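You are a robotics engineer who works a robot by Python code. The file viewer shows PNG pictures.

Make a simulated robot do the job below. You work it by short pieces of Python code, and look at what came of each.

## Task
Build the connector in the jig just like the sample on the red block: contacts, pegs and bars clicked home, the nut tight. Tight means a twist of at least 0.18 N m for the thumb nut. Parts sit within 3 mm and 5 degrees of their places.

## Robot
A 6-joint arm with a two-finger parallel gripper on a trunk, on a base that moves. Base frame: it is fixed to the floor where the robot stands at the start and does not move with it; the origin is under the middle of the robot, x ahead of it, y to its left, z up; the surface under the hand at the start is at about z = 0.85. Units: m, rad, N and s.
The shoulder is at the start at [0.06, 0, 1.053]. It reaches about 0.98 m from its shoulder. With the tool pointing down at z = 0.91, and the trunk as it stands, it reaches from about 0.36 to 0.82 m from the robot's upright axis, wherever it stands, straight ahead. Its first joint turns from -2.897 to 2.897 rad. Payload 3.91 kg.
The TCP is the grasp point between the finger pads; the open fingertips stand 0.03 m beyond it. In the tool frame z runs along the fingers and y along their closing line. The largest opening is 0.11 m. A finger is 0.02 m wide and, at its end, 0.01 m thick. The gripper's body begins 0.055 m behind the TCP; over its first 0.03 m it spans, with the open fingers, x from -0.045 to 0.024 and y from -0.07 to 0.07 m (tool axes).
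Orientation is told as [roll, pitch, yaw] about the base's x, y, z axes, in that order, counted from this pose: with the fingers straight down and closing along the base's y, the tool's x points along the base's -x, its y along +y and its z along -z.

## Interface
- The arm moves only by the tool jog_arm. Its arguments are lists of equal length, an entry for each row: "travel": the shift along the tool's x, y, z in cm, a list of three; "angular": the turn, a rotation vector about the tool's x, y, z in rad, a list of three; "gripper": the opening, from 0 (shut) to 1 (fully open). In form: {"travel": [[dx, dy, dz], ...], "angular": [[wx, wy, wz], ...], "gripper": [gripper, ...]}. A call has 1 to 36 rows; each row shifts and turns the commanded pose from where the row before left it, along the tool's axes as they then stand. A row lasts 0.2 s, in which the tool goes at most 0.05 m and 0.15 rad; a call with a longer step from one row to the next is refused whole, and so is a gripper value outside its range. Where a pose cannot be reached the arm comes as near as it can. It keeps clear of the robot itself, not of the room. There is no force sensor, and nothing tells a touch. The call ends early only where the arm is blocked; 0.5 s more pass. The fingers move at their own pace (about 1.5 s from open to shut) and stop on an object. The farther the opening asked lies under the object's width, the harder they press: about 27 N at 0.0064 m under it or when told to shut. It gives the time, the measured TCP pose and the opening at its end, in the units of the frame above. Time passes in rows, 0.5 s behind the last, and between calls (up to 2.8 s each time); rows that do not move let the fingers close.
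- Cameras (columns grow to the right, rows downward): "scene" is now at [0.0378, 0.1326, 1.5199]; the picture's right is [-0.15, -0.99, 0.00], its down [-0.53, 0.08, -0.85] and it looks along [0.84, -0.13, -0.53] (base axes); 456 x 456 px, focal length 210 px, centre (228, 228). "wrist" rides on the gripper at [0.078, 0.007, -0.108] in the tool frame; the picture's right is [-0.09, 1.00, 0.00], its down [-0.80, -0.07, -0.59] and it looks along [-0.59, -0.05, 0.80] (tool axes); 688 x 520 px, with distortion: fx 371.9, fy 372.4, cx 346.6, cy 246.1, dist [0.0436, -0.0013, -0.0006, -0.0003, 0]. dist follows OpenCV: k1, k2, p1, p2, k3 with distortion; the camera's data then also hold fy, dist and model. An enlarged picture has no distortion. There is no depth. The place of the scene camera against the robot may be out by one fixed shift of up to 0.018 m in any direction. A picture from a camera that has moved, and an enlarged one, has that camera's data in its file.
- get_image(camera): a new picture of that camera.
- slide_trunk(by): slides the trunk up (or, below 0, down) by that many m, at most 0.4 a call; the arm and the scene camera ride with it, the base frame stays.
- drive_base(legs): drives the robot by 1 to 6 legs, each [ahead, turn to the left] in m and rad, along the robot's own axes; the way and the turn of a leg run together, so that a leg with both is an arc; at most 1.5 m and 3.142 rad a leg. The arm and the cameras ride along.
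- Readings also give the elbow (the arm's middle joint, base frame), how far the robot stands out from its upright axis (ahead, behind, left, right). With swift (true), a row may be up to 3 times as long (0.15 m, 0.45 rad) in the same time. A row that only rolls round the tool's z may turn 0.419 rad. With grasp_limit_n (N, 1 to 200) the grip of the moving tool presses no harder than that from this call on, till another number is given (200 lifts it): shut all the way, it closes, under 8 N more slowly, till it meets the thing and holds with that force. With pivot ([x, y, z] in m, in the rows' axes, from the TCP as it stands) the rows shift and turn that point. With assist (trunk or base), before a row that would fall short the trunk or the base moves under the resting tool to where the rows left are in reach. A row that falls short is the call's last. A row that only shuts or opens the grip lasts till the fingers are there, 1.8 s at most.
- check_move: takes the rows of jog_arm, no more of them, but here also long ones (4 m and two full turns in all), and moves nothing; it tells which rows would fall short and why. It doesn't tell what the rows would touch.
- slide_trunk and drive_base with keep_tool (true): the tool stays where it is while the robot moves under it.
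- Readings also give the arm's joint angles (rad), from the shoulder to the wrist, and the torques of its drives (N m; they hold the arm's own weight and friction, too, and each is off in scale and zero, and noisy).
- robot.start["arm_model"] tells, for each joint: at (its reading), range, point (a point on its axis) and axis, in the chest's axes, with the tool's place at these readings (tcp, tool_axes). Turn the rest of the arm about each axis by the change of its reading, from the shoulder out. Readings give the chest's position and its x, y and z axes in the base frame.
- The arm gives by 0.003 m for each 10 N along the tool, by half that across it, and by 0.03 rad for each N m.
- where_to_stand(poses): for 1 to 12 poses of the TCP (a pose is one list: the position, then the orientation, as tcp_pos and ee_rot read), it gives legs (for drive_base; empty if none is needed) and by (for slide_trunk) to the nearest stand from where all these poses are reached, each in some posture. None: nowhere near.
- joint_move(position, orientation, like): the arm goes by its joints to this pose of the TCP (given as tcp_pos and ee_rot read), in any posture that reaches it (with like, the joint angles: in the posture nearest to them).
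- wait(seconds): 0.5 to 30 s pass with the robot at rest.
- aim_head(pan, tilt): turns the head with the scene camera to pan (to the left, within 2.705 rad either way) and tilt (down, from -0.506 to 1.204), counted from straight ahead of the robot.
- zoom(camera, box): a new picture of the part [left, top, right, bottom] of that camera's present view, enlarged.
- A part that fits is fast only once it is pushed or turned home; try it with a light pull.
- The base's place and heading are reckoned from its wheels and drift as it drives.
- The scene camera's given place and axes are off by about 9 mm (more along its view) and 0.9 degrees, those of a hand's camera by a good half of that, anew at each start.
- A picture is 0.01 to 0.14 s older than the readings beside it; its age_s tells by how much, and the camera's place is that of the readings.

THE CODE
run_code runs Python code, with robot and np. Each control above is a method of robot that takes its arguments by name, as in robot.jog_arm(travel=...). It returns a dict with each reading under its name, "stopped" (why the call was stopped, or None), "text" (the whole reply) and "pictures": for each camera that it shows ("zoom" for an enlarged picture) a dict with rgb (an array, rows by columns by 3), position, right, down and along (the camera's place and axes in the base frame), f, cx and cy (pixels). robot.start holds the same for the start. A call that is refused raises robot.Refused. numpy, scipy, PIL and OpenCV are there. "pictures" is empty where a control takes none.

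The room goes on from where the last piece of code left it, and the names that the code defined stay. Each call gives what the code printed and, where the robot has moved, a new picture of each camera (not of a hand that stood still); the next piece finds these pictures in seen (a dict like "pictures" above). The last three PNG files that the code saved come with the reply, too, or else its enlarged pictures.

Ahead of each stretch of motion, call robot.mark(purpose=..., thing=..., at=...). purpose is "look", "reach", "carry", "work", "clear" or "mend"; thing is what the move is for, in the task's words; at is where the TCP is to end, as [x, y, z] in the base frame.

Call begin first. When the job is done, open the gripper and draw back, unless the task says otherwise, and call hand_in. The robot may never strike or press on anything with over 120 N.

Request:
begin()

```text
The code runs in /workdir/runs/start0.
time: 0.0
tcp_pos: [0.3659, -0.3146, 1.1305]
ee_rot: [0.0, 0.0, -0.001]
opening: 0.1098
joint angles: [0.799, 0.115, 0.0, 1.857, 0.0, 1.168, -0.799]
joint torques: [-0.71, -11.68, 0.12, -8.95, -0.03, 0.04, 0.07]
elbow: [0.1167, -0.0598, 1.4432]
trunk travel left (down, up): [-0.478, 0.132]
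robot x, y, heading: [0.0022, -0.0024, -0.0]
stands out: [0.421, 0.26, 0.263, 0.385]
chest position: [-0.0003, 0.0002, 1.0529]
chest axes: [[1.0, 0.0, -0.0001], [0.0, 1.0, 0.0], [0.0001, 0.0, 1.0]]
head pan, tilt: [-0.15, 0.56]
at 0 s; pictures: scene, wrist
```

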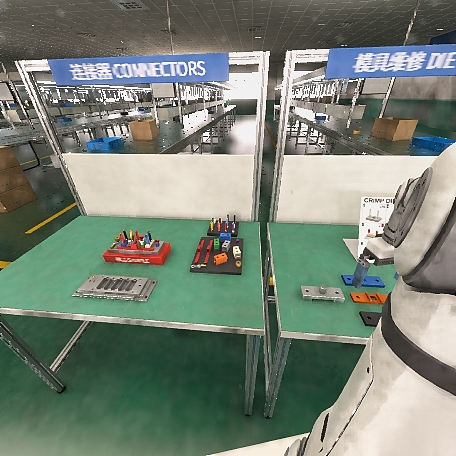

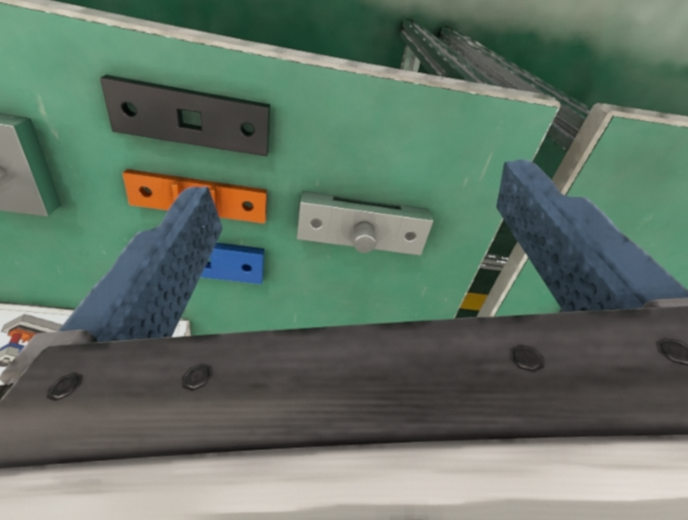

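```python
print(robot.start.keys())
print(robot.start['arm_model'])
for k,v in robot.start['pictures'].items():
    print(k,{a:b for a,b in v.items() if a!='rgb'})
from PIL import Image
r=robot.zoom(camera='scene',box=[60,200,260,320])
print(r['text'])
r=robot.zoom(camera='scene',box=[95,215,175,295])
r=robot.zoom(camera='scene',box=[180,205,260,285])
print({a:b for a,b in r['pictures']['zoom'].items() if a!='rgb'}, r['pictures']['zoom']['rgb'].shape)
```

```text
dict_keys(['stopped', 'text', 'time', 'tcp_pos', 'ee_rot', 'opening', 'joint angles', 'joint torques', 'elbow', 'trunk travel left (down, up)', 'robot x, y, heading', 'stands out', 'chest position', 'chest axes', 'head pan, tilt', 'pictures', 'arm_model'])
{'at': [0.79988, 0.11606, 0.0, 1.85738, 0.0, 1.16815, -0.80006], 'range': [[-2.86234, 2.86234], [-1.46608, 2.05949], [0.0, 0.0], [0.03491, 2.56563], [-2.86234, 2.86234], [-2.00713, 2.00713], [-3.00197, 3.00197]], 'point': [[0.06, 0.0, -0.1598], [0.0599, 0.0, 0.0002], [0.0696, -0.01, 0.1194], [0.1184, -0.0601, 0.3931], [0.2046, -0.1489, 0.3815], [0.3659, -0.315, 0.2829], [0.3659, -0.315, 0.2129]], 'axis': [[0.0001, 0.0, -1.0], [0.7173, 0.6967, 0.0], [0.0, 0.0, 0.0], [0.7173, 0.6967, 0.0], [0.641, -0.66, -0.3918], [0.7173, 0.6968, 0.0], [0.0, -0.0001, -1.0]], 'slides': [False, False, False, False, False, False, False], 'tcp': [0.3659, -0.315, 0.0779], 'tool_axes': [[-1.0, -0.0001, 0.0], [-0.0001, 1.0, -0.0001], [0.0, -0.0001, -1.0]]}
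scene {'position': array([0.0378, 0.1326, 1.5199]), 'right': array([-0.1504, -0.9886,  0.    ]), 'down': array([-0.5258,  0.08  , -0.8468]), 'along': array([ 0.8372, -0.1273, -0.5319]), 'f': 210.3, 'cx': 228.0, 'cy': 228.0, 'age_s': 0.093}
wrist {'position': array([ 0.2888, -0.3074,  1.2385]), 'right': array([8.670e-02, 9.962e-01, 3.000e-04]), 'down': array([ 0.8014, -0.07  ,  0.594 ]), 'along': array([ 0.5918, -0.0512, -0.8045]), 'f': 371.9, 'cx': 346.6, 'cy': 246.1, 'fy': 372.4, 'dist': array([ 0.0436, -0.0013, -0.0006, -0.0003,  0.    ]), 'model': 'radial', 'age_s': 0.076}
2.28 times; it has an f, cx and cy of its own
{'position': array([0.0378, 0.1326, 1.5199]), 'right': array([-0.1504, -0.9886,  0.    ]), 'down': array([-0.5258,  0.08  , -0.8468]), 'along': array([ 0.8372, -0.1273, -0.5319]), 'f': 1198.8, 'cx': 273.6, 'cy': 131.1, 'age_s': 0.093} (456, 456, 3)
at 0 s; pictures: 002_zoom.png, 003_zoom.png, 004_zoom.png
```

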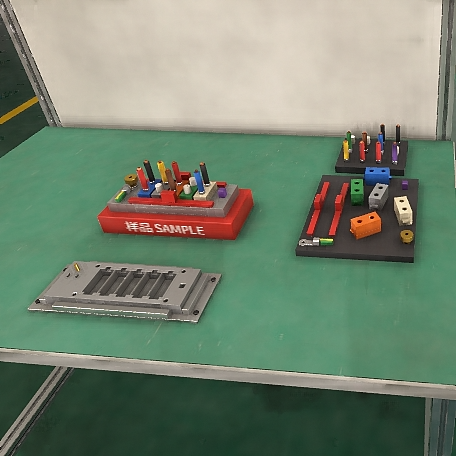

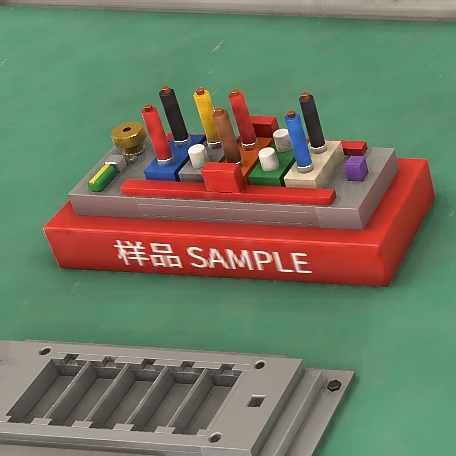

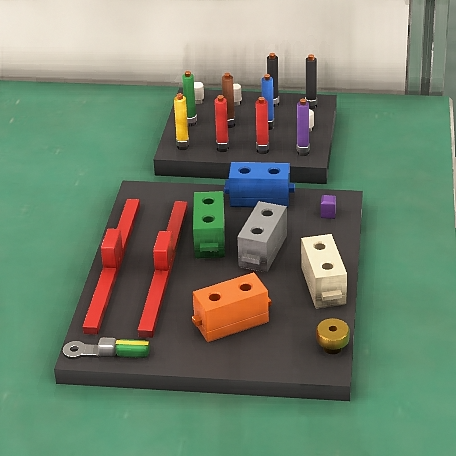

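```python
import cv2
def ray(p,u,v):
    if 'dist' in p and p.get('dist') is not None and np.any(p['dist']):
        K=np.array([[p['f'],0,p['cx']],[0,p.get('fy',p['f']),p['cy']],[0,0,1]])
        x,y=cv2.undistortPoints(np.array([[[u,v]]],float),K,np.array(p['dist'],float))[0,0]
    else:
        x=(u-p['cx'])/p['f'];y=(v-p['cy'])/p.get('fy',p['f'])
    d=np.array(p['right'])*x+np.array(p['down'])*y+np.array(p['along'])
    return np.array(p['position']),d
def hit(p,u,v,z):
    o,d=ray(p,u,v);return o+d*(z-o[2])/d[2]
def save(p,name,s=2):
    im=Image.fromarray(p['rgb'] if isinstance(p,dict) else p)
    im.resize((int(im.width*s),int(im.height*s)),Image.LANCZOS).save(name)
sc=robot.start['pictures']['scene']
for n,(u,v) in dict(jigFL=(72,295),jigFR=(147,301),jigBR=(157,280),sampFL=(105,262),sampFR=(163,265),trayFL=(190,272),trayFR=(241,275),trayBR=(244,238),rack=(223,232),tFR=(263,332),tFL=(0,312),tBR=(260,222),tBL=(80,217)).items():
    print(n,hit(sc,u,v,0.85).round(3))
z1=robot.zoom(camera='scene',box=[100,222,176,268])['pictures']['zoom'];save(z1,'a.png',2.3)
z2=robot.zoom(camera='scene',box=[68,262,162,310])['pictures']['zoom'];save(z2,'b.png',2.3)
z3=robot.zoom(camera='scene',box=[186,210,252,280])['pictures']['zoom'];save(z3,'c.png',2.3)
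```

```text
jigFL [0.691 0.66  0.85 ]
jigFR [0.616 0.361 0.85 ]
jigBR [0.723 0.337 0.85 ]
sampFL [0.879 0.597 0.85 ]
sampFR [0.816 0.322 0.85 ]
trayFL [0.75  0.197 0.85 ]
trayFR [ 0.698 -0.026  0.85 ]
trayBR [ 0.975 -0.1    0.85 ]
rack [1.053 0.008 0.85 ]
tFR [ 0.427 -0.045  0.85 ]
tFL [0.646 0.884 0.85 ]
tBR [ 1.132 -0.237  0.85 ]
tBL [1.371 0.908 0.85 ]
at 0 s; pictures: a.png, b.png, c.png
```

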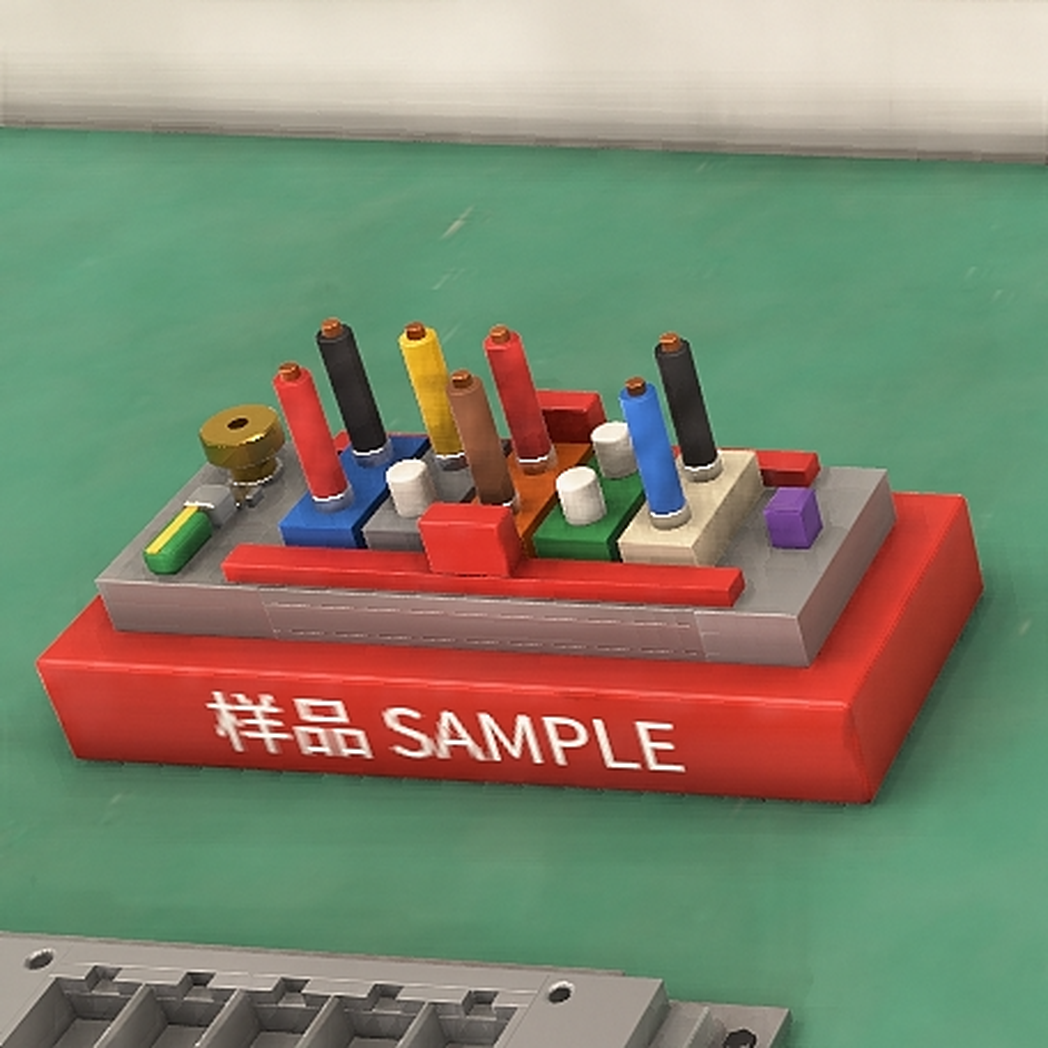

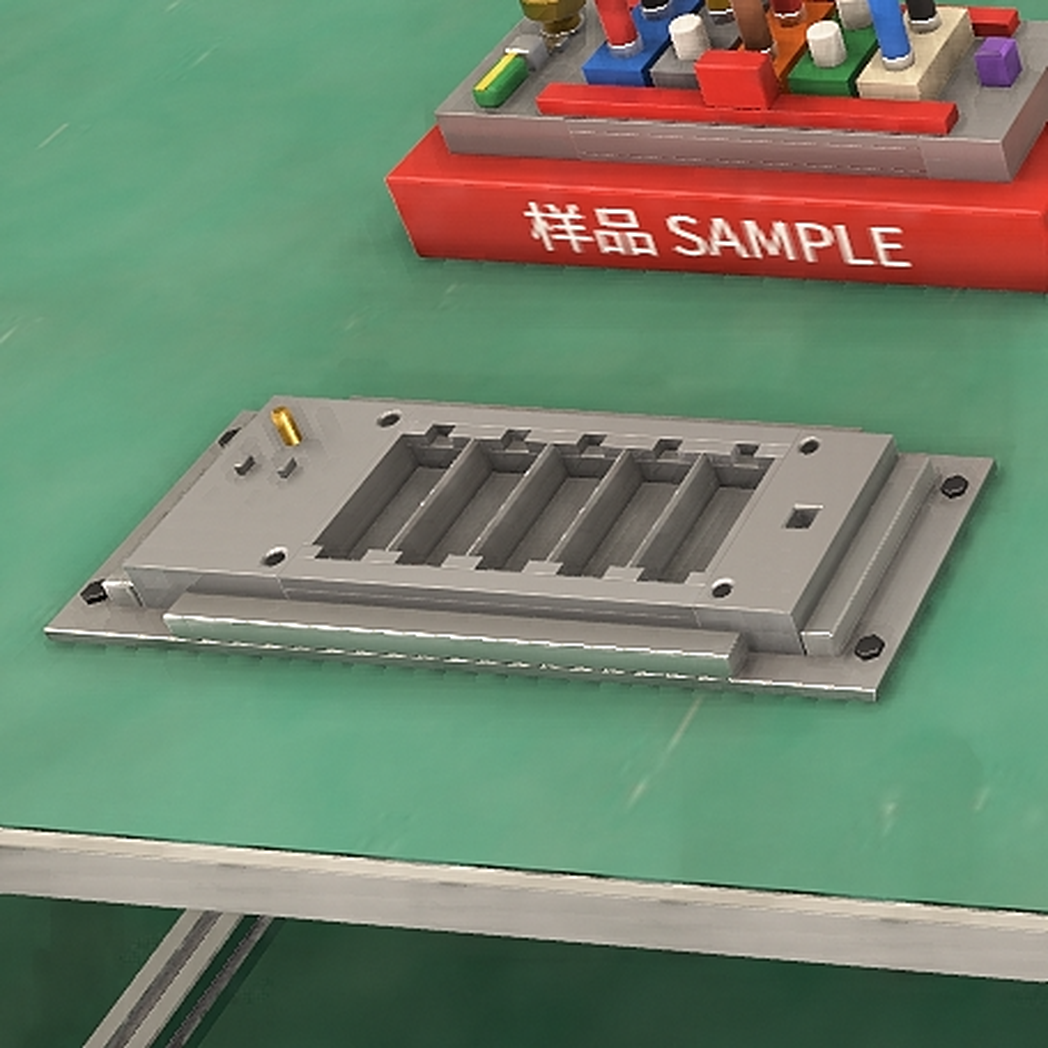

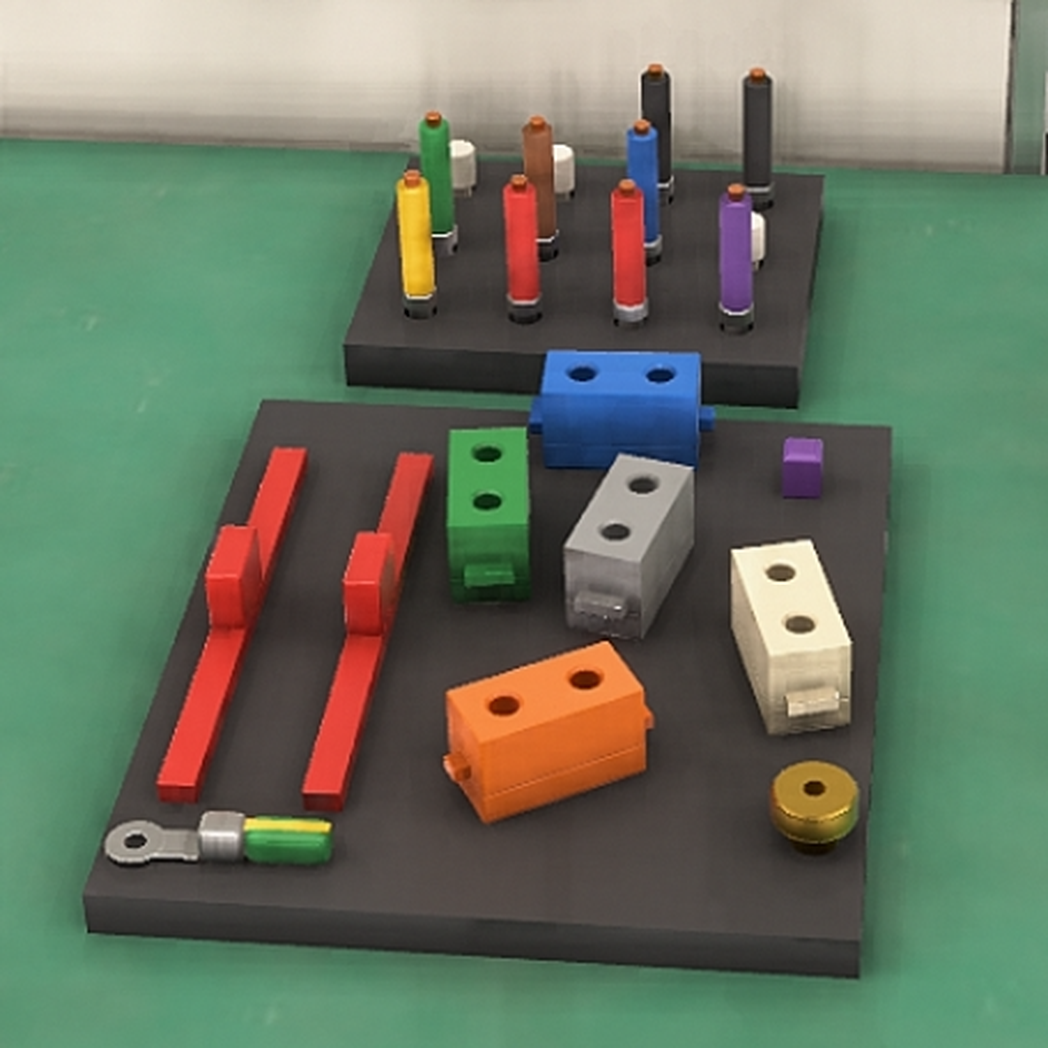

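```python
def H(p,u,v,z,s=2.3): return hit(p,(u+.5)/s-.5,(v+.5)/s-.5,z)
a=H(z2,0,828,.85);b=H(z2,1047,912,.85);print(a,b)
th=np.arctan2(*(a-b)[[1,0]])-np.pi/2;print(th,np.degrees(th))
U=np.array([np.cos(th),np.sin(th),0]);V=np.array([-np.sin(th),np.cos(th),0])
def uv(p): return np.array([p@U,p@V,p[2]]).round(4)
print('edge',uv(a),uv(b))
for n,p,u,v,z in [('trayFL',z3,88,932,.85),('trayFR',z3,858,975,.85),('trayFLt',z3,85,895,.865),('trayFRt',z3,860,940,.865),('trayBL',z3,262,401,.865),('trayBR',z3,891,427,.865),('rackFL',z3,347,385,.85),('rackFR',z3,797,407,.85),('rackFLt',z3,345,345,.872),('rackBR',z3,824,176,.872),
 ('yel',z3,420,312,.872),('pur',z3,737,325,.872),('blk',z3,760,203,.872),('nut',z3,815,845,.865),
 ('jigFL',z2,45,638,.85),('jigFR',z2,876,700,.85),('jigBR',z2,997,465,.85),('hFL',z2,122,568,.876),('hFR',z2,791,612,.876),('hBR',z2,895,435,.876),('hBL',z2,275,397,.876),
 ('h1',z2,275,556,.876),('h2',z2,722,589,.876),('h3',z2,809,445,.876),('h4',z2,389,418,.876),('stud',z2,292,441,.876),('key',z2,804,516,.876),
 ('sFL',z1,77,757,.85),('sFR',z1,872,802,.85),('sBR',z1,985,590,.85)]:
    print(n,H(p,u,v,z).round(3),uv(H(p,u,v,z)))
def P(u,v,z): return (u*U+v*V+np.array([0,0,z]))
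poses=[list(P(u,v,z))+[0,0,th] for u,v,z in [(0.55,0.72,0.9),(0.55,0.55,.9),(1.1,0.17,0.92),(1.1,0.3,0.98),(0.7,0.15,0.88)]]
print(robot.where_to_stand(poses=poses)['text'])
```

```text
[0.60354807 0.6360772  0.85      ] [0.52100415 0.2948713  0.85      ]
-0.23735792180633597 -13.59960715349926
edge [0.4371 0.7602 0.85  ] [0.4371 0.4091 0.85  ]
trayFL [0.75  0.198 0.85 ] [0.6822 0.3684 0.85  ]
trayFR [ 0.697 -0.027  0.85 ] [0.6842 0.138  0.85  ]
trayFLt [0.75  0.197 0.865] [0.6821 0.3678 0.865 ]
trayFRt [ 0.696 -0.027  0.865] [0.6832 0.1379 0.865 ]
trayBL [1.002 0.134 0.865] [0.9421 0.3653 0.865 ]
trayBR [ 0.951 -0.091  0.865] [0.9454 0.1352 0.865 ]
rackFL [1.03  0.101 0.85 ] [0.9768 0.3406 0.85  ]
rackFR [ 0.99  -0.064  0.85 ] [0.9769 0.1705 0.85  ]
rackFLt [1.024 0.101 0.872] [0.9711 0.3392 0.872 ]
rackBR [ 1.119 -0.099  0.872] [1.1108 0.1667 0.872 ]
yel [1.042 0.072 0.872] [0.9959 0.3147 0.872 ]
pur [ 1.015 -0.045  0.872] [0.9973 0.1946 0.872 ]
blk [ 1.102 -0.07   0.872] [1.0872 0.1913 0.872 ]
nut [ 0.738 -0.021  0.865] [0.7225 0.1528 0.865 ]
jigFL [0.685 0.658 0.85 ] [0.5108 0.8003 0.85  ]
jigFR [0.613 0.362 0.85 ] [0.5105 0.4962 0.85  ]
jigBR [0.719 0.335 0.85 ] [0.6199 0.4949 0.85  ]
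hFL [0.689 0.625 0.876] [0.5222 0.7694 0.876 ]
hFR [0.633 0.389 0.876] [0.5238 0.5266 0.876 ]
hBR [0.714 0.367 0.876] [0.6074 0.5247 0.876 ]
hBL [0.77  0.604 0.876] [0.6062 0.7684 0.876 ]
h1 [0.686 0.574 0.876] [0.532  0.7192 0.876 ]
h2 [0.647 0.414 0.876] [0.5314 0.555  0.876 ]
h3 [0.713 0.398 0.876] [0.5997 0.5546 0.876 ]
h4 [0.752 0.557 0.876] [0.5994 0.7186 0.876 ]
stud [0.744 0.589 0.876] [0.585  0.7477 0.876 ]
key [0.677 0.393 0.876] [0.5661 0.5412 0.876 ]
sFL [0.88  0.595 0.85 ] [0.7158 0.7855 0.85  ]
sFR [0.816 0.321 0.85 ] [0.7173 0.5039 0.85  ]
sBR [0.929 0.292 0.85 ] [0.8339 0.5021 0.85  ]
legs: None
by: None
at 0 s; pictures: scene, wrist
```

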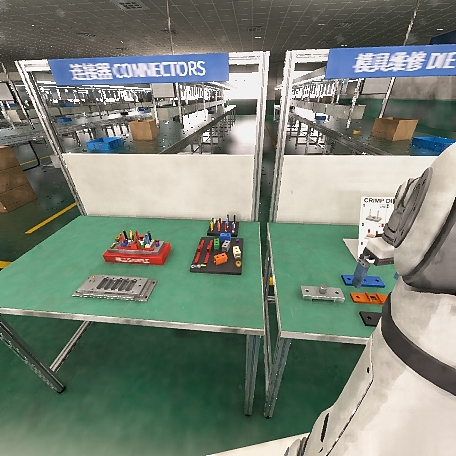

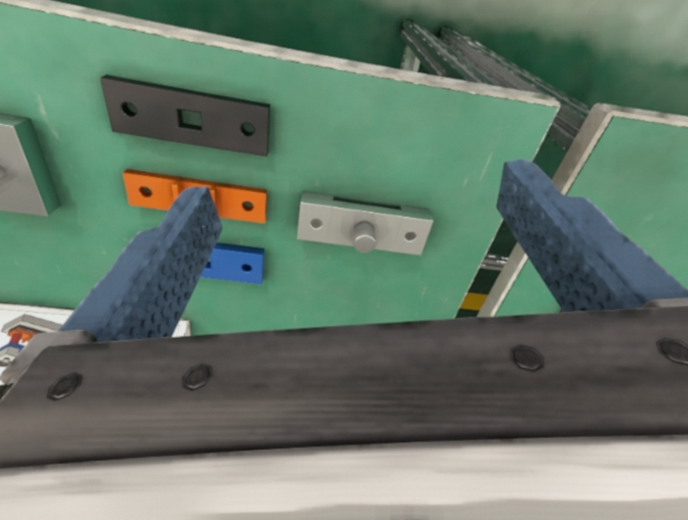

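```python
from scipy.spatial.transform import Rotation as Rot
from scipy.optimize import least_squares
AM=robot.start['arm_model']
def fk(q):
    R=np.eye(3);t=np.zeros(3);pts=[]
    for i in range(7):
        ax=np.array(AM['axis'][i]);p=np.array(AM['point'][i])
        pts.append(R@p+t)
        if np.linalg.norm(ax)==0: continue
        Ri=Rot.from_rotvec(ax/np.linalg.norm(ax)*(q[i]-AM['at'][i])).as_matrix()
        t=t+R@(p-Ri@p);R=R@Ri
    return R@np.array(AM['tcp'])+t, R@np.array(AM['tool_axes']).T, np.array(pts)
print(fk([0]*7))
def tryp(lst,yaw=None):
    poses=[list(P(u,v,z))+[0,0,th if yaw is None else yaw] for u,v,z in lst]
    r=robot.where_to_stand(poses=poses)
    if r['legs'] is None: print(lst,None);return
    x,y,h=0.0022,-0.0024,0
    for d,a in r['legs']:
        if abs(a)<1e-6: x+=d*np.cos(h);y+=d*np.sin(h)
        else:
            x+=d/a*(np.sin(h+a)-np.sin(h));y-=d/a*(np.cos(h+a)-np.cos(h));h+=a
    print(lst,r['legs'],r['by'],uv(np.array([x,y,0])),h)
tryp([(1.09,0.2,0.92)])
tryp([(1.09,0.2,0.92),(1.09,0.32,0.98)])
tryp([(1.0,0.2,0.92)])
tryp([(.57,0.75,0.9)])
tryp([(.57,0.75,0.9),(0.9,0.2,0.9)])
tryp([(.57,0.7,0.9),(1.0,0.2,0.92)])
tryp([(.57,0.7,0.9),(1.09,0.2,0.92)])
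```

```text
(array([5.98617475e-02, 6.06121926e-05, 9.75226955e-01]), array([[ 9.99999999e-01,  4.78440023e-05, -9.93967013e-05],
       [-4.78372374e-05,  1.00000001e+00,  6.80517957e-05],
       [ 9.94099568e-05, -6.80470408e-05,  9.99999998e-01]]), array([[ 6.00000000e-02,  0.00000000e+00, -1.59800000e-01],
       [ 5.99254694e-02, -6.02508881e-05,  2.00002547e-04],
       [ 5.99564069e-02, -6.08361801e-05,  1.20211373e-01],
       [ 9.77218943e-02,  5.55803266e-05,  4.00170110e-01],
       [ 5.98960735e-02,  3.16143312e-05,  5.18574699e-01],
       [ 5.98771030e-02,  2.82846671e-05,  7.70226958e-01],
       [ 5.98751668e-02,  3.79252004e-05,  8.40226958e-01]]))
[(1.09, 0.2, 0.92)] [[0.0, 0.518], [0.6047, 0.0], [0.0, -0.518]] 0.1 [0.4429 0.4127 0.    ] 0.0
[(1.09, 0.2, 0.92), (1.09, 0.32, 0.98)] [[0.0, 0.518], [0.6047, 0.0], [0.0, -0.518]] 0.1 [0.4429 0.4127 0.    ] 0.0
[(1.0, 0.2, 0.92)] [[0.0, 0.588], [0.5408, 0.0], [0.0, -0.588]] 0.1 [0.3695 0.3956 0.    ] 0.0
[(0.57, 0.75, 0.9)] [[0.0, 1.107], [0.3354, 0.0], [0.0, -1.107]] 0.0 [0.078 0.325 0.   ] 0.0
[(0.57, 0.75, 0.9), (0.9, 0.2, 0.9)] [[0.0, 0.675], [0.4802, 0.0], [0.0, -0.675]] -0.1 [0.2965 0.378  0.    ] 0.0
[(0.57, 0.7, 0.9), (1.0, 0.2, 0.92)] [[0.0, 0.588], [0.5408, 0.0], [0.0, -0.588]] 0.1 [0.3695 0.3956 0.    ] 0.0
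[(0.57, 0.7, 0.9), (1.09, 0.2, 0.92)] [[0.0, 0.518], [0.6047, 0.0], [0.0, -0.518]] -0.1 [0.4429 0.4127 0.    ] 0.0
at 0 s; pictures: scene, wrist
```

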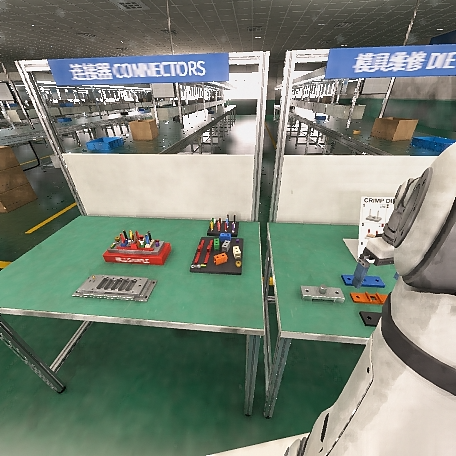

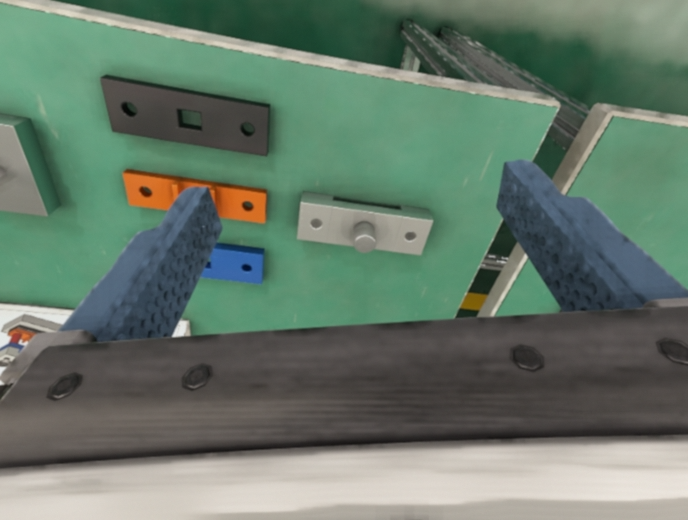

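```python
for n,(u,v) in dict(legR=(248,415),legR2=(268,417),legL=(60,390)).items(): print(n,uv(hit(sc,u,v,0)))
robot.mark(purpose='look',thing='floor and legs of the connector bench',at=[0.366,-0.315,1.13])
r=robot.aim_head(pan=0.1,tilt=1.2)
print(r['text'])
p=r['pictures']['scene'] if r['pictures'] else robot.get_image(camera='scene')['pictures']['scene']
sc2=p;save(p,'a.png',2.3)
print({a:b for a,b in p.items() if a!='rgb'})
```

```text
legR [0.4559 0.0639 0.    ]
legR2 [ 0.4568 -0.0475  0.    ]
legL [0.476  1.2077 0.    ]
time: 1.4
tcp_pos: [0.3659, -0.3146, 1.1305]
ee_rot: [0.0, 0.0, -0.001]
opening: 0.1098
joint angles: [0.799, 0.115, 0.0, 1.857, 0.0, 1.168, -0.799]
joint torques: [-0.11, -11.87, 0.16, -9.58, 0.03, 0.01, 0.03]
elbow: [0.1167, -0.0598, 1.4432]
trunk travel left (down, up): [-0.478, 0.132]
robot x, y, heading: [0.0022, -0.0024, -0.0]
stands out: [0.421, 0.26, 0.263, 0.385]
chest position: [-0.0004, 0.0002, 1.0529]
chest axes: [[1.0, 0.0, 0.0], [0.0, 1.0, 0.0], [0.0, 0.0, 1.0]]
head pan, tilt: [0.098, 1.197]
{'position': array([-0.0094,  0.1566,  1.4596]), 'right': array([ 0.0984, -0.9951,  0.    ]), 'down': array([-0.9266, -0.0916, -0.3648]), 'along': array([ 0.363 ,  0.0359, -0.9311]), 'f': 210.3, 'cx': 228.0, 'cy': 228.0, 'age_s': 0.095}
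at 1 s; pictures: scene, wrist, a.png
```

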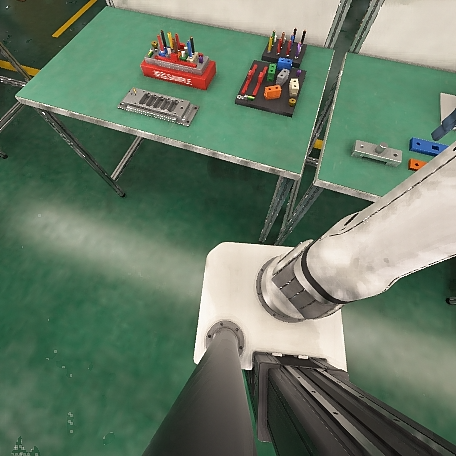

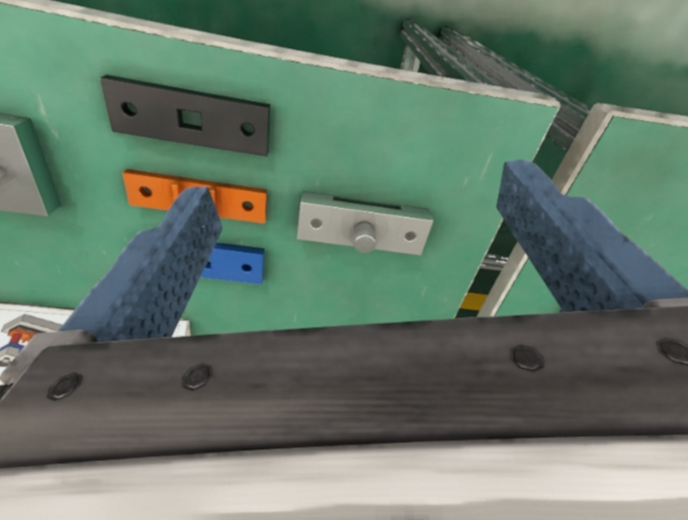

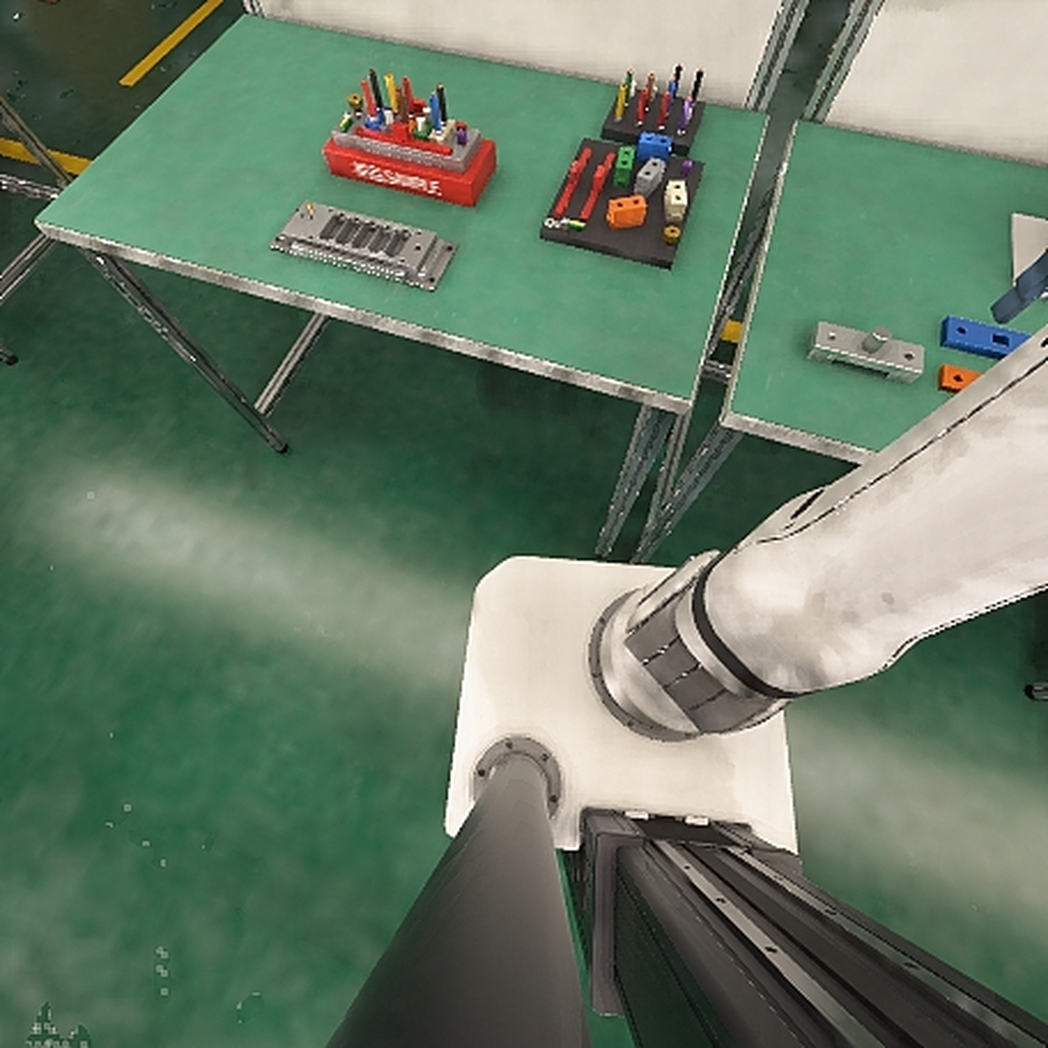

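```python
for z in [.7,.75,.8,.85,.893]:
    print(z,[H(sc2,u,v,z)[:2].round(3).tolist() for u,v in [(592,655),(672,740),(515,557),(680,568),(476,590),(446,830),(796,845),(520,780)]])
z4=robot.zoom(camera='scene',box=[180,220,360,400])['pictures']['zoom'];save(z4,'a.png',2.3)
z5=robot.zoom(camera='scene',box=[180,130,300,250])['pictures']['zoom'];save(z5,'b.png',2.3)
print([uv(H(sc2,u,v,.85)) for u,v in [(37,220),(690,400),(768,113),(248,15)]])
print([uv(H(sc2,u,v,0)) for u,v in [(283,450),(600,557)]])
```

```text
0.7 [[0.085, 0.063], [-0.023, -0.057], [0.229, 0.197], [0.237, -0.073], [0.168, 0.253], [-0.165, 0.249], [-0.136, -0.221], [-0.095, 0.155]]
0.75 [[0.079, 0.069], [-0.022, -0.043], [0.213, 0.194], [0.221, -0.058], [0.156, 0.247], [-0.154, 0.243], [-0.127, -0.196], [-0.089, 0.155]]
0.8 [[0.072, 0.076], [-0.021, -0.029], [0.198, 0.191], [0.204, -0.043], [0.144, 0.24], [-0.144, 0.237], [-0.119, -0.171], [-0.084, 0.155]]
0.85 [[0.066, 0.082], [-0.02, -0.015], [0.182, 0.189], [0.188, -0.028], [0.133, 0.234], [-0.134, 0.231], [-0.111, -0.146], [-0.078, 0.156]]
0.893 [[0.061, 0.087], [-0.019, -0.003], [0.168, 0.187], [0.174, -0.015], [0.123, 0.229], [-0.125, 0.225], [-0.104, -0.125], [-0.073, 0.156]]
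[array([0.4464, 1.2512, 0.85  ]), array([0.4524, 0.0609, 0.85  ]), array([1.1911, 0.0591, 0.85  ]), array([1.1618, 1.2485, 0.85  ])]
[array([ 0.4812,  1.2187, -0.    ]), array([0.4696, 0.0792, 0.    ])]
at 1 s; pictures: a.png, b.png
```

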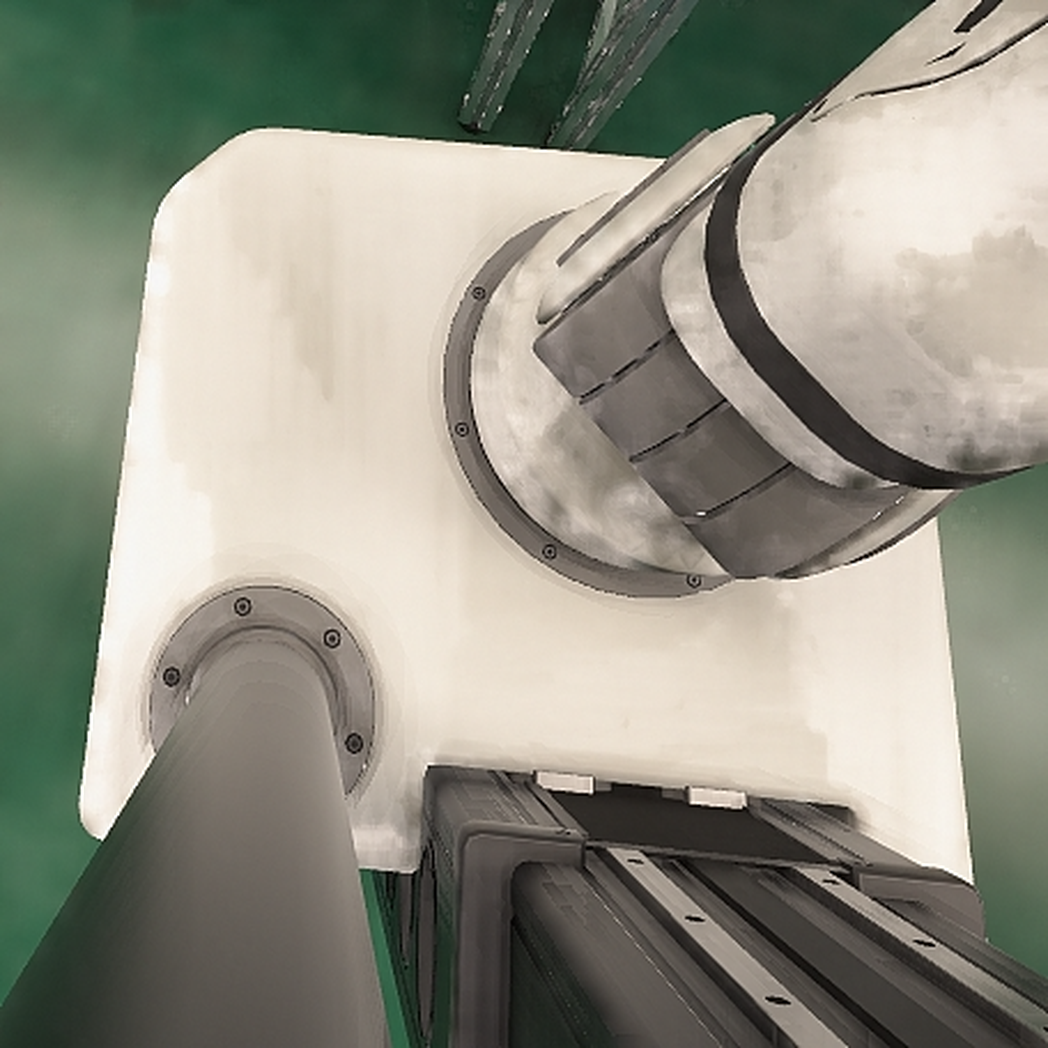

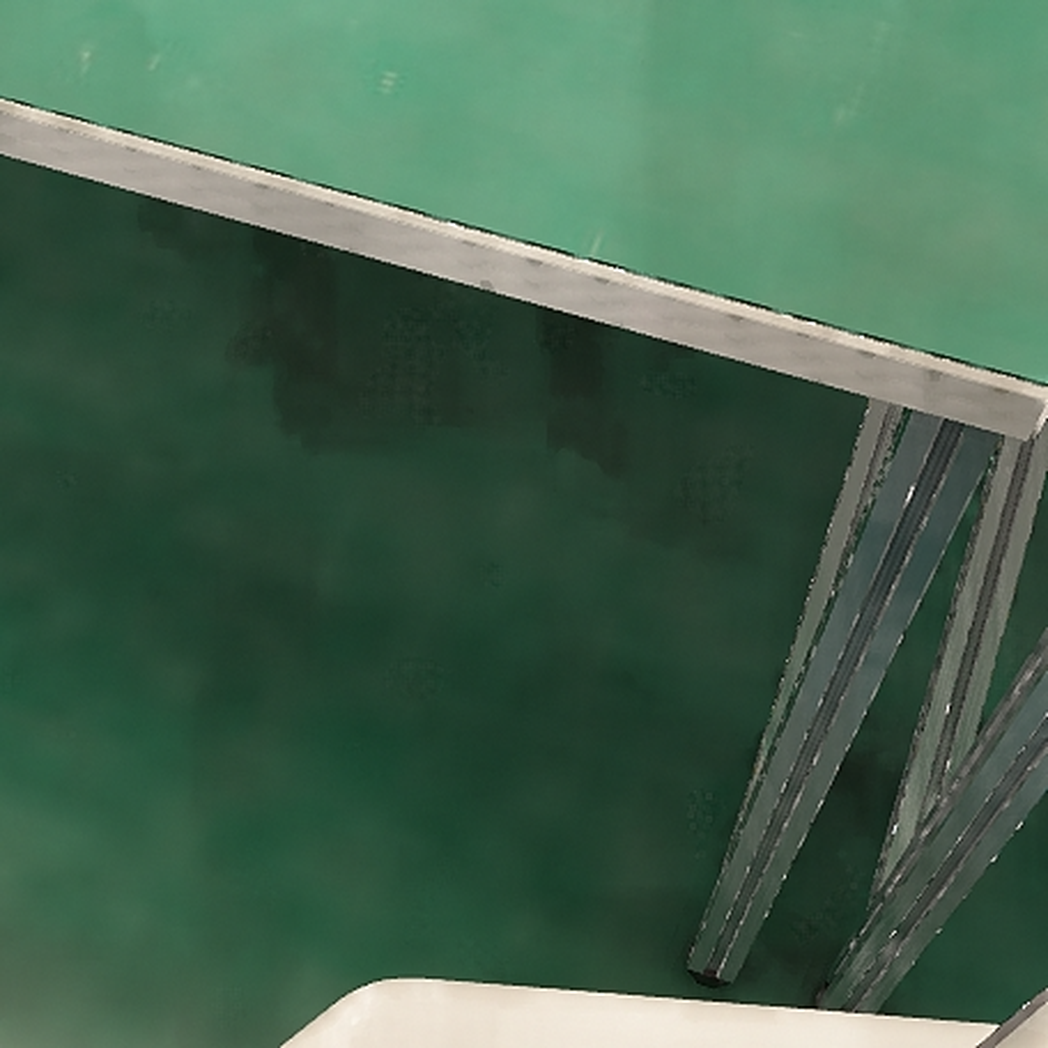

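```python
wr=robot.start['pictures']['wrist']
def tri(obs):
    A=np.zeros((3,3));b=np.zeros(3)
    for p,u,v in obs:
        o,d=ray(p,u,v);d=d/np.linalg.norm(d);M=np.eye(3)-np.outer(d,d);A+=M;b+=M@o
    X=np.linalg.solve(A,b)
    return X,[round(float(np.linalg.norm(np.cross(X-ray(p,u,v)[0],ray(p,u,v)[1]/np.linalg.norm(ray(p,u,v)[1])))),4) for p,u,v in obs]
X,e=tri([(wr,597,103),(sc2,690/2.3,400/2.3),(sc,263.5,331)]);print(uv(X),e)
X,e=tri([(wr,560,101),(sc2,722/2.3,416/2.3),(sc,280,331.5)]);print(uv(X),e)
print([uv(hit(wr,u,v,.85)) for u,v in [(597,103),(687,116),(560,101),(300,47),(30,0)]])
R0=np.diag([-1.,1,-1])
def Rof(e): return Rot.from_euler('xyz',e).as_matrix()@R0
def eof(R): return Rot.from_matrix(R@R0.T).as_euler('xyz')
def Rt(yaw,tilt=0): return Rot.from_euler('z',yaw).as_matrix()@Rot.from_euler('y',-tilt).as_matrix()@R0
lo=np.array([r[0] for r in AM['range']]);hi=np.array([r[1] for r in AM['range']]);idx=[0,1,3,4,5,6]
def ik(p,R,q0=None):
    if q0 is None:
        a=-np.arctan2(p[1],p[0]-.06);q0=np.array([a,.5,0,1.6,0,1.0,0])
    def f(x):
        q=np.zeros(7);q[idx]=x;t,Rr,_=fk(q)
        return np.r_[t-p,.2*Rot.from_matrix(Rr@R.T).as_rotvec()]
    s=least_squares(f,np.clip(np.array(q0)[idx],lo[idx]+1e-4,hi[idx]-1e-4),bounds=(lo[idx],hi[idx]))
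    q=np.zeros(7);q[idx]=s.x;return q,np.linalg.norm(s.fun)
for bu,bv in [(.25,.39),(.24,.38)]:
  for n,u,v,z,yaw,tilt in [('blk',1.095,.195,.94,-.25,.35),('peg',1.095,.275,.91,-.1,.2),('peg3',1.05,.195,.91,-.2,.2),('key',.572,.545,.91,0,0),('hole',.556,.59,.95,-1.57,.35),('hole0',.556,.59,.95,0,0),('bar',.537,.64,.91,-1.57,0)]:
    q,e=ik(np.array([u-bu,v-bv,z-1.053]),Rt(yaw,tilt));print(n,q.round(2),round(e,4))
```

```text
[0.4388 0.0521 0.8403] [0.0156, 0.0177, 0.0031]
[0.4341 0.0021 0.8472] [0.0068, 0.0089, 0.0031]
[array([0.4251, 0.0317, 0.85  ]), array([0.4256, 0.1256, 0.85  ]), array([ 0.4281, -0.0049,  0.85  ]), array([ 0.4177, -0.2643,  0.85  ]), array([ 0.4212, -0.4914,  0.85  ])]
blk [ 0.24  1.1   0.    0.76 -0.    0.93  0.01] 0.0
peg [ 0.15  1.19  0.    0.64  0.01  1.12 -0.05] 0.0
peg3 [ 0.26  1.06  0.    0.9   0.01  0.99 -0.07] 0.0
key [-0.53  0.2   0.    2.51  0.    0.42  0.53] 0.0
hole [-0.83  0.24  0.    2.32 -0.31  0.86  2.64] 0.0
hole0 [-0.68  0.12  0.    2.45  0.    0.57  0.68] 0.0
bar [-0.83  0.26  0.    2.42  0.    0.46  2.4 ] 0.0
blk [ 0.23  1.13  0.    0.69 -0.01  0.97  0.03] 0.0
peg [ 0.13  1.24  0.    0.52  0.01  1.18 -0.04] 0.0
peg3 [ 0.24  1.09  0.    0.84  0.01  1.01 -0.05] 0.0
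key [-0.55  0.23  0.    2.48  0.    0.44  0.54] 0.0
hole [-0.83  0.27  0.    2.28 -0.31  0.88  2.63] 0.0
hole0 [-0.69  0.15  0.    2.41  0.    0.58  0.69] 0.0
bar [-0.83  0.28  0.    2.38  0.    0.48  2.4 ] 0.0
at 1 s; pictures: none, as the robot has not moved
```

```python
robot.mark(purpose='reach',thing='stand at the connector bench, between jig and tray',at=list(P(0.52,0.075,1.13)))
a=np.radians(78)
r=robot.drive_base(legs=[[0,a+th],[0.328,0],[0.09*a,-a]])
print(r['text'])
x,y,h=r['robot x, y, heading'];print(uv(np.array([x,y,0])),h-th)
```

```text
time: 10.5
tcp_pos: [0.528, -0.04, 1.1312]
ee_rot: [-0.001, 0.0, -0.236]
opening: 0.1098
joint angles: [0.799, 0.115, 0.0, 1.857, 0.0, 1.168, -0.799]
joint torques: [0.17, -12.17, -0.26, -9.4, 0.09, 0.03, 0.02]
elbow: [0.3491, 0.2646, 1.4462]
trunk travel left (down, up): [-0.478, 0.132]
robot x, y, heading: [0.2434, 0.3496, -0.236]
stands out: [0.421, 0.26, 0.263, 0.385]
chest position: [0.2466, 0.3514, 1.0539]
chest axes: [[0.9722, -0.2342, -0.0001], [0.2342, 0.9722, 0.0002], [0.0, -0.0002, 1.0]]
head pan, tilt: [0.098, 1.197]
[0.1544 0.397  0.    ] 0.0013579218063359821
at 11 s; pictures: scene, wrist
```

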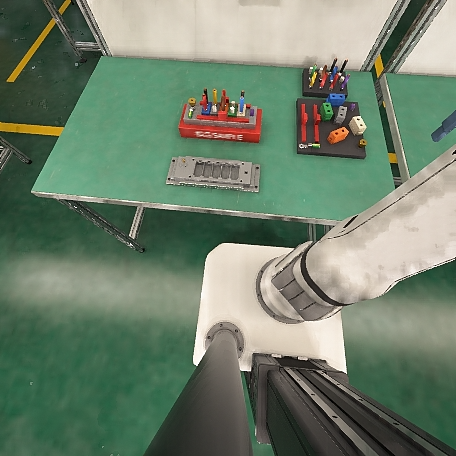

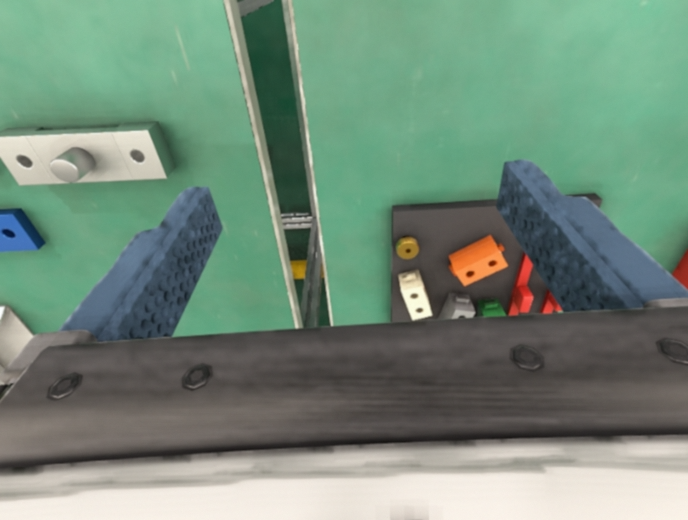

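```python
sc3=seen['scene'];wr3=seen['wrist']
z6=robot.zoom(camera='scene',box=[200,150,360,310])['pictures']['zoom'];save(z6,'a.png',2.3)
print([uv(hit(sc3,u,v,.85)) for u,v in [(31,191),(180,205),(330,220)]])
print('wrist',[uv(hit(wr3,u,v,.85)) for u,v in [(285,0),(327,320)]],[uv(hit(wr3,u,v,.865)) for u,v in [(392,208),(601,197),(407,248)]])
print('scene',[uv(hit(sc3,u,v,.865)) for u,v in [(366,155),(297,150),(362,141)]])
```

```text
[array([0.4513, 1.2484, 0.85  ]), array([0.4489, 0.743 , 0.85  ]), array([0.4435, 0.2617, 0.85  ])]
wrist [array([0.4647, 0.035 , 0.85  ]), array([0.8687, 0.0235, 0.85  ])] [array([0.6705, 0.1235, 0.865 ]), array([0.6771, 0.3556, 0.865 ]), array([0.7302, 0.1415, 0.865 ])]
scene [array([0.7008, 0.124 , 0.865 ]), array([0.699 , 0.3648, 0.865 ]), array([0.7636, 0.1297, 0.865 ])]
at 11 s; pictures: a.png
```

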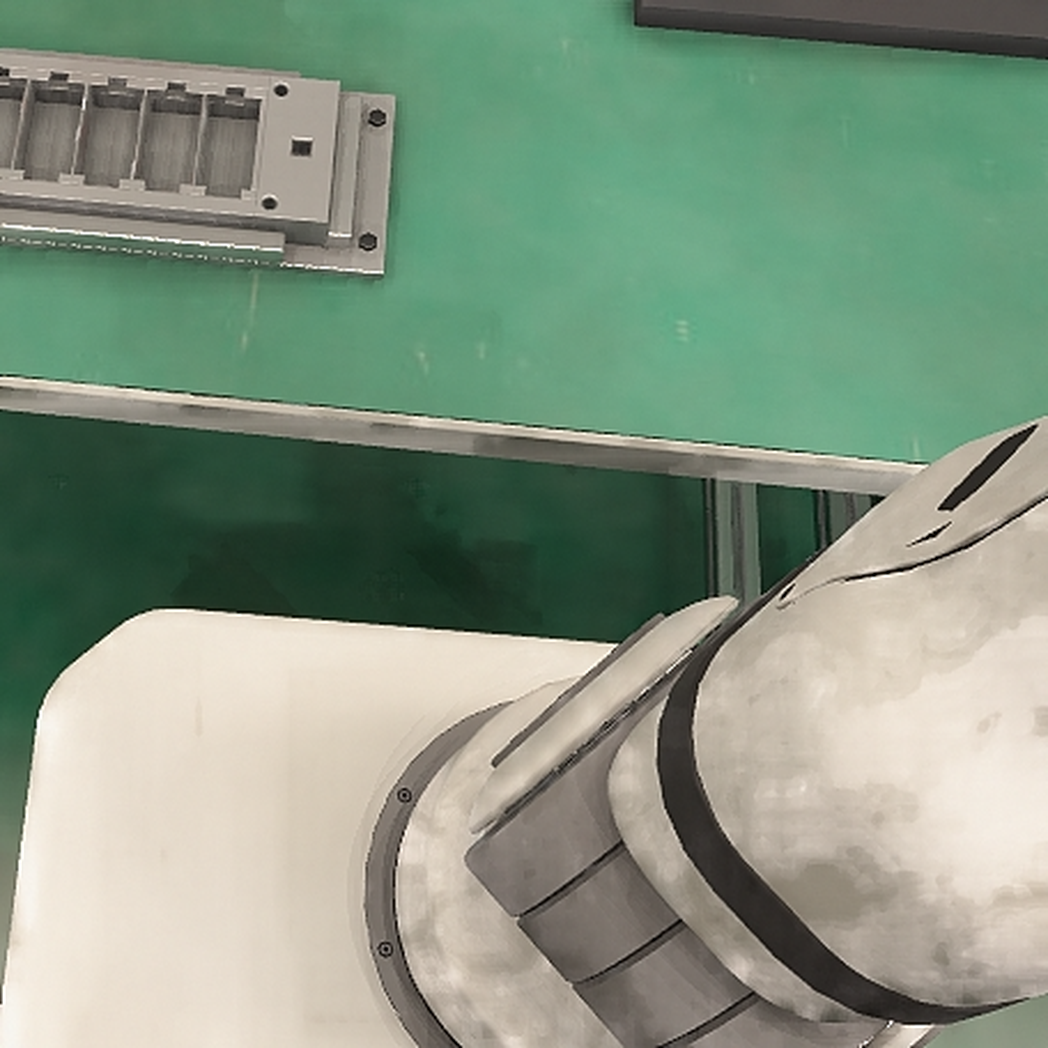

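```python
print(uv(H(z6,400,413,.85)),uv(H(z6,400,627,.893)),uv(H(z6,400,627,.87)))
robot.mark(purpose='reach',thing='stand at the connector bench, between jig and tray',at=list(P(0.61,0.085,1.13)))
r=robot.drive_base(legs=[[0.09,0]])
print(r['text'])
x,y,h=r['robot x, y, heading'];print(uv(np.array([x,y,0])),h-th)
z7=robot.zoom(camera='scene',box=[130,100,390,360])['pictures']['zoom'];save(z7,'a.png',2.3)
```

```text
[0.4466 0.4799 0.85  ] [0.3243 0.481  0.893 ] [0.3315 0.4779 0.87  ]
time: 12.0
tcp_pos: [0.6131, -0.0648, 1.132]
ee_rot: [-0.001, 0.001, -0.243]
opening: 0.1098
joint angles: [0.799, 0.115, 0.0, 1.857, 0.0, 1.168, -0.799]
joint torques: [-0.38, -12.3, 0.19, -9.27, -0.13, 0.02, 0.11]
elbow: [0.4312, 0.2402, 1.4471]
trunk travel left (down, up): [-0.478, 0.132]
robot x, y, heading: [0.33, 0.3303, -0.242]
stands out: [0.422, 0.26, 0.263, 0.385]
chest position: [0.3335, 0.3287, 1.0542]
chest axes: [[0.9706, -0.2407, -0.0007], [0.2407, 0.9706, 0.0], [0.0007, -0.0002, 1.0]]
head pan, tilt: [0.098, 1.197]
[0.2431 0.3986 0.    ] -0.004642078193664023
at 12 s; pictures: scene, wrist, a.png
```

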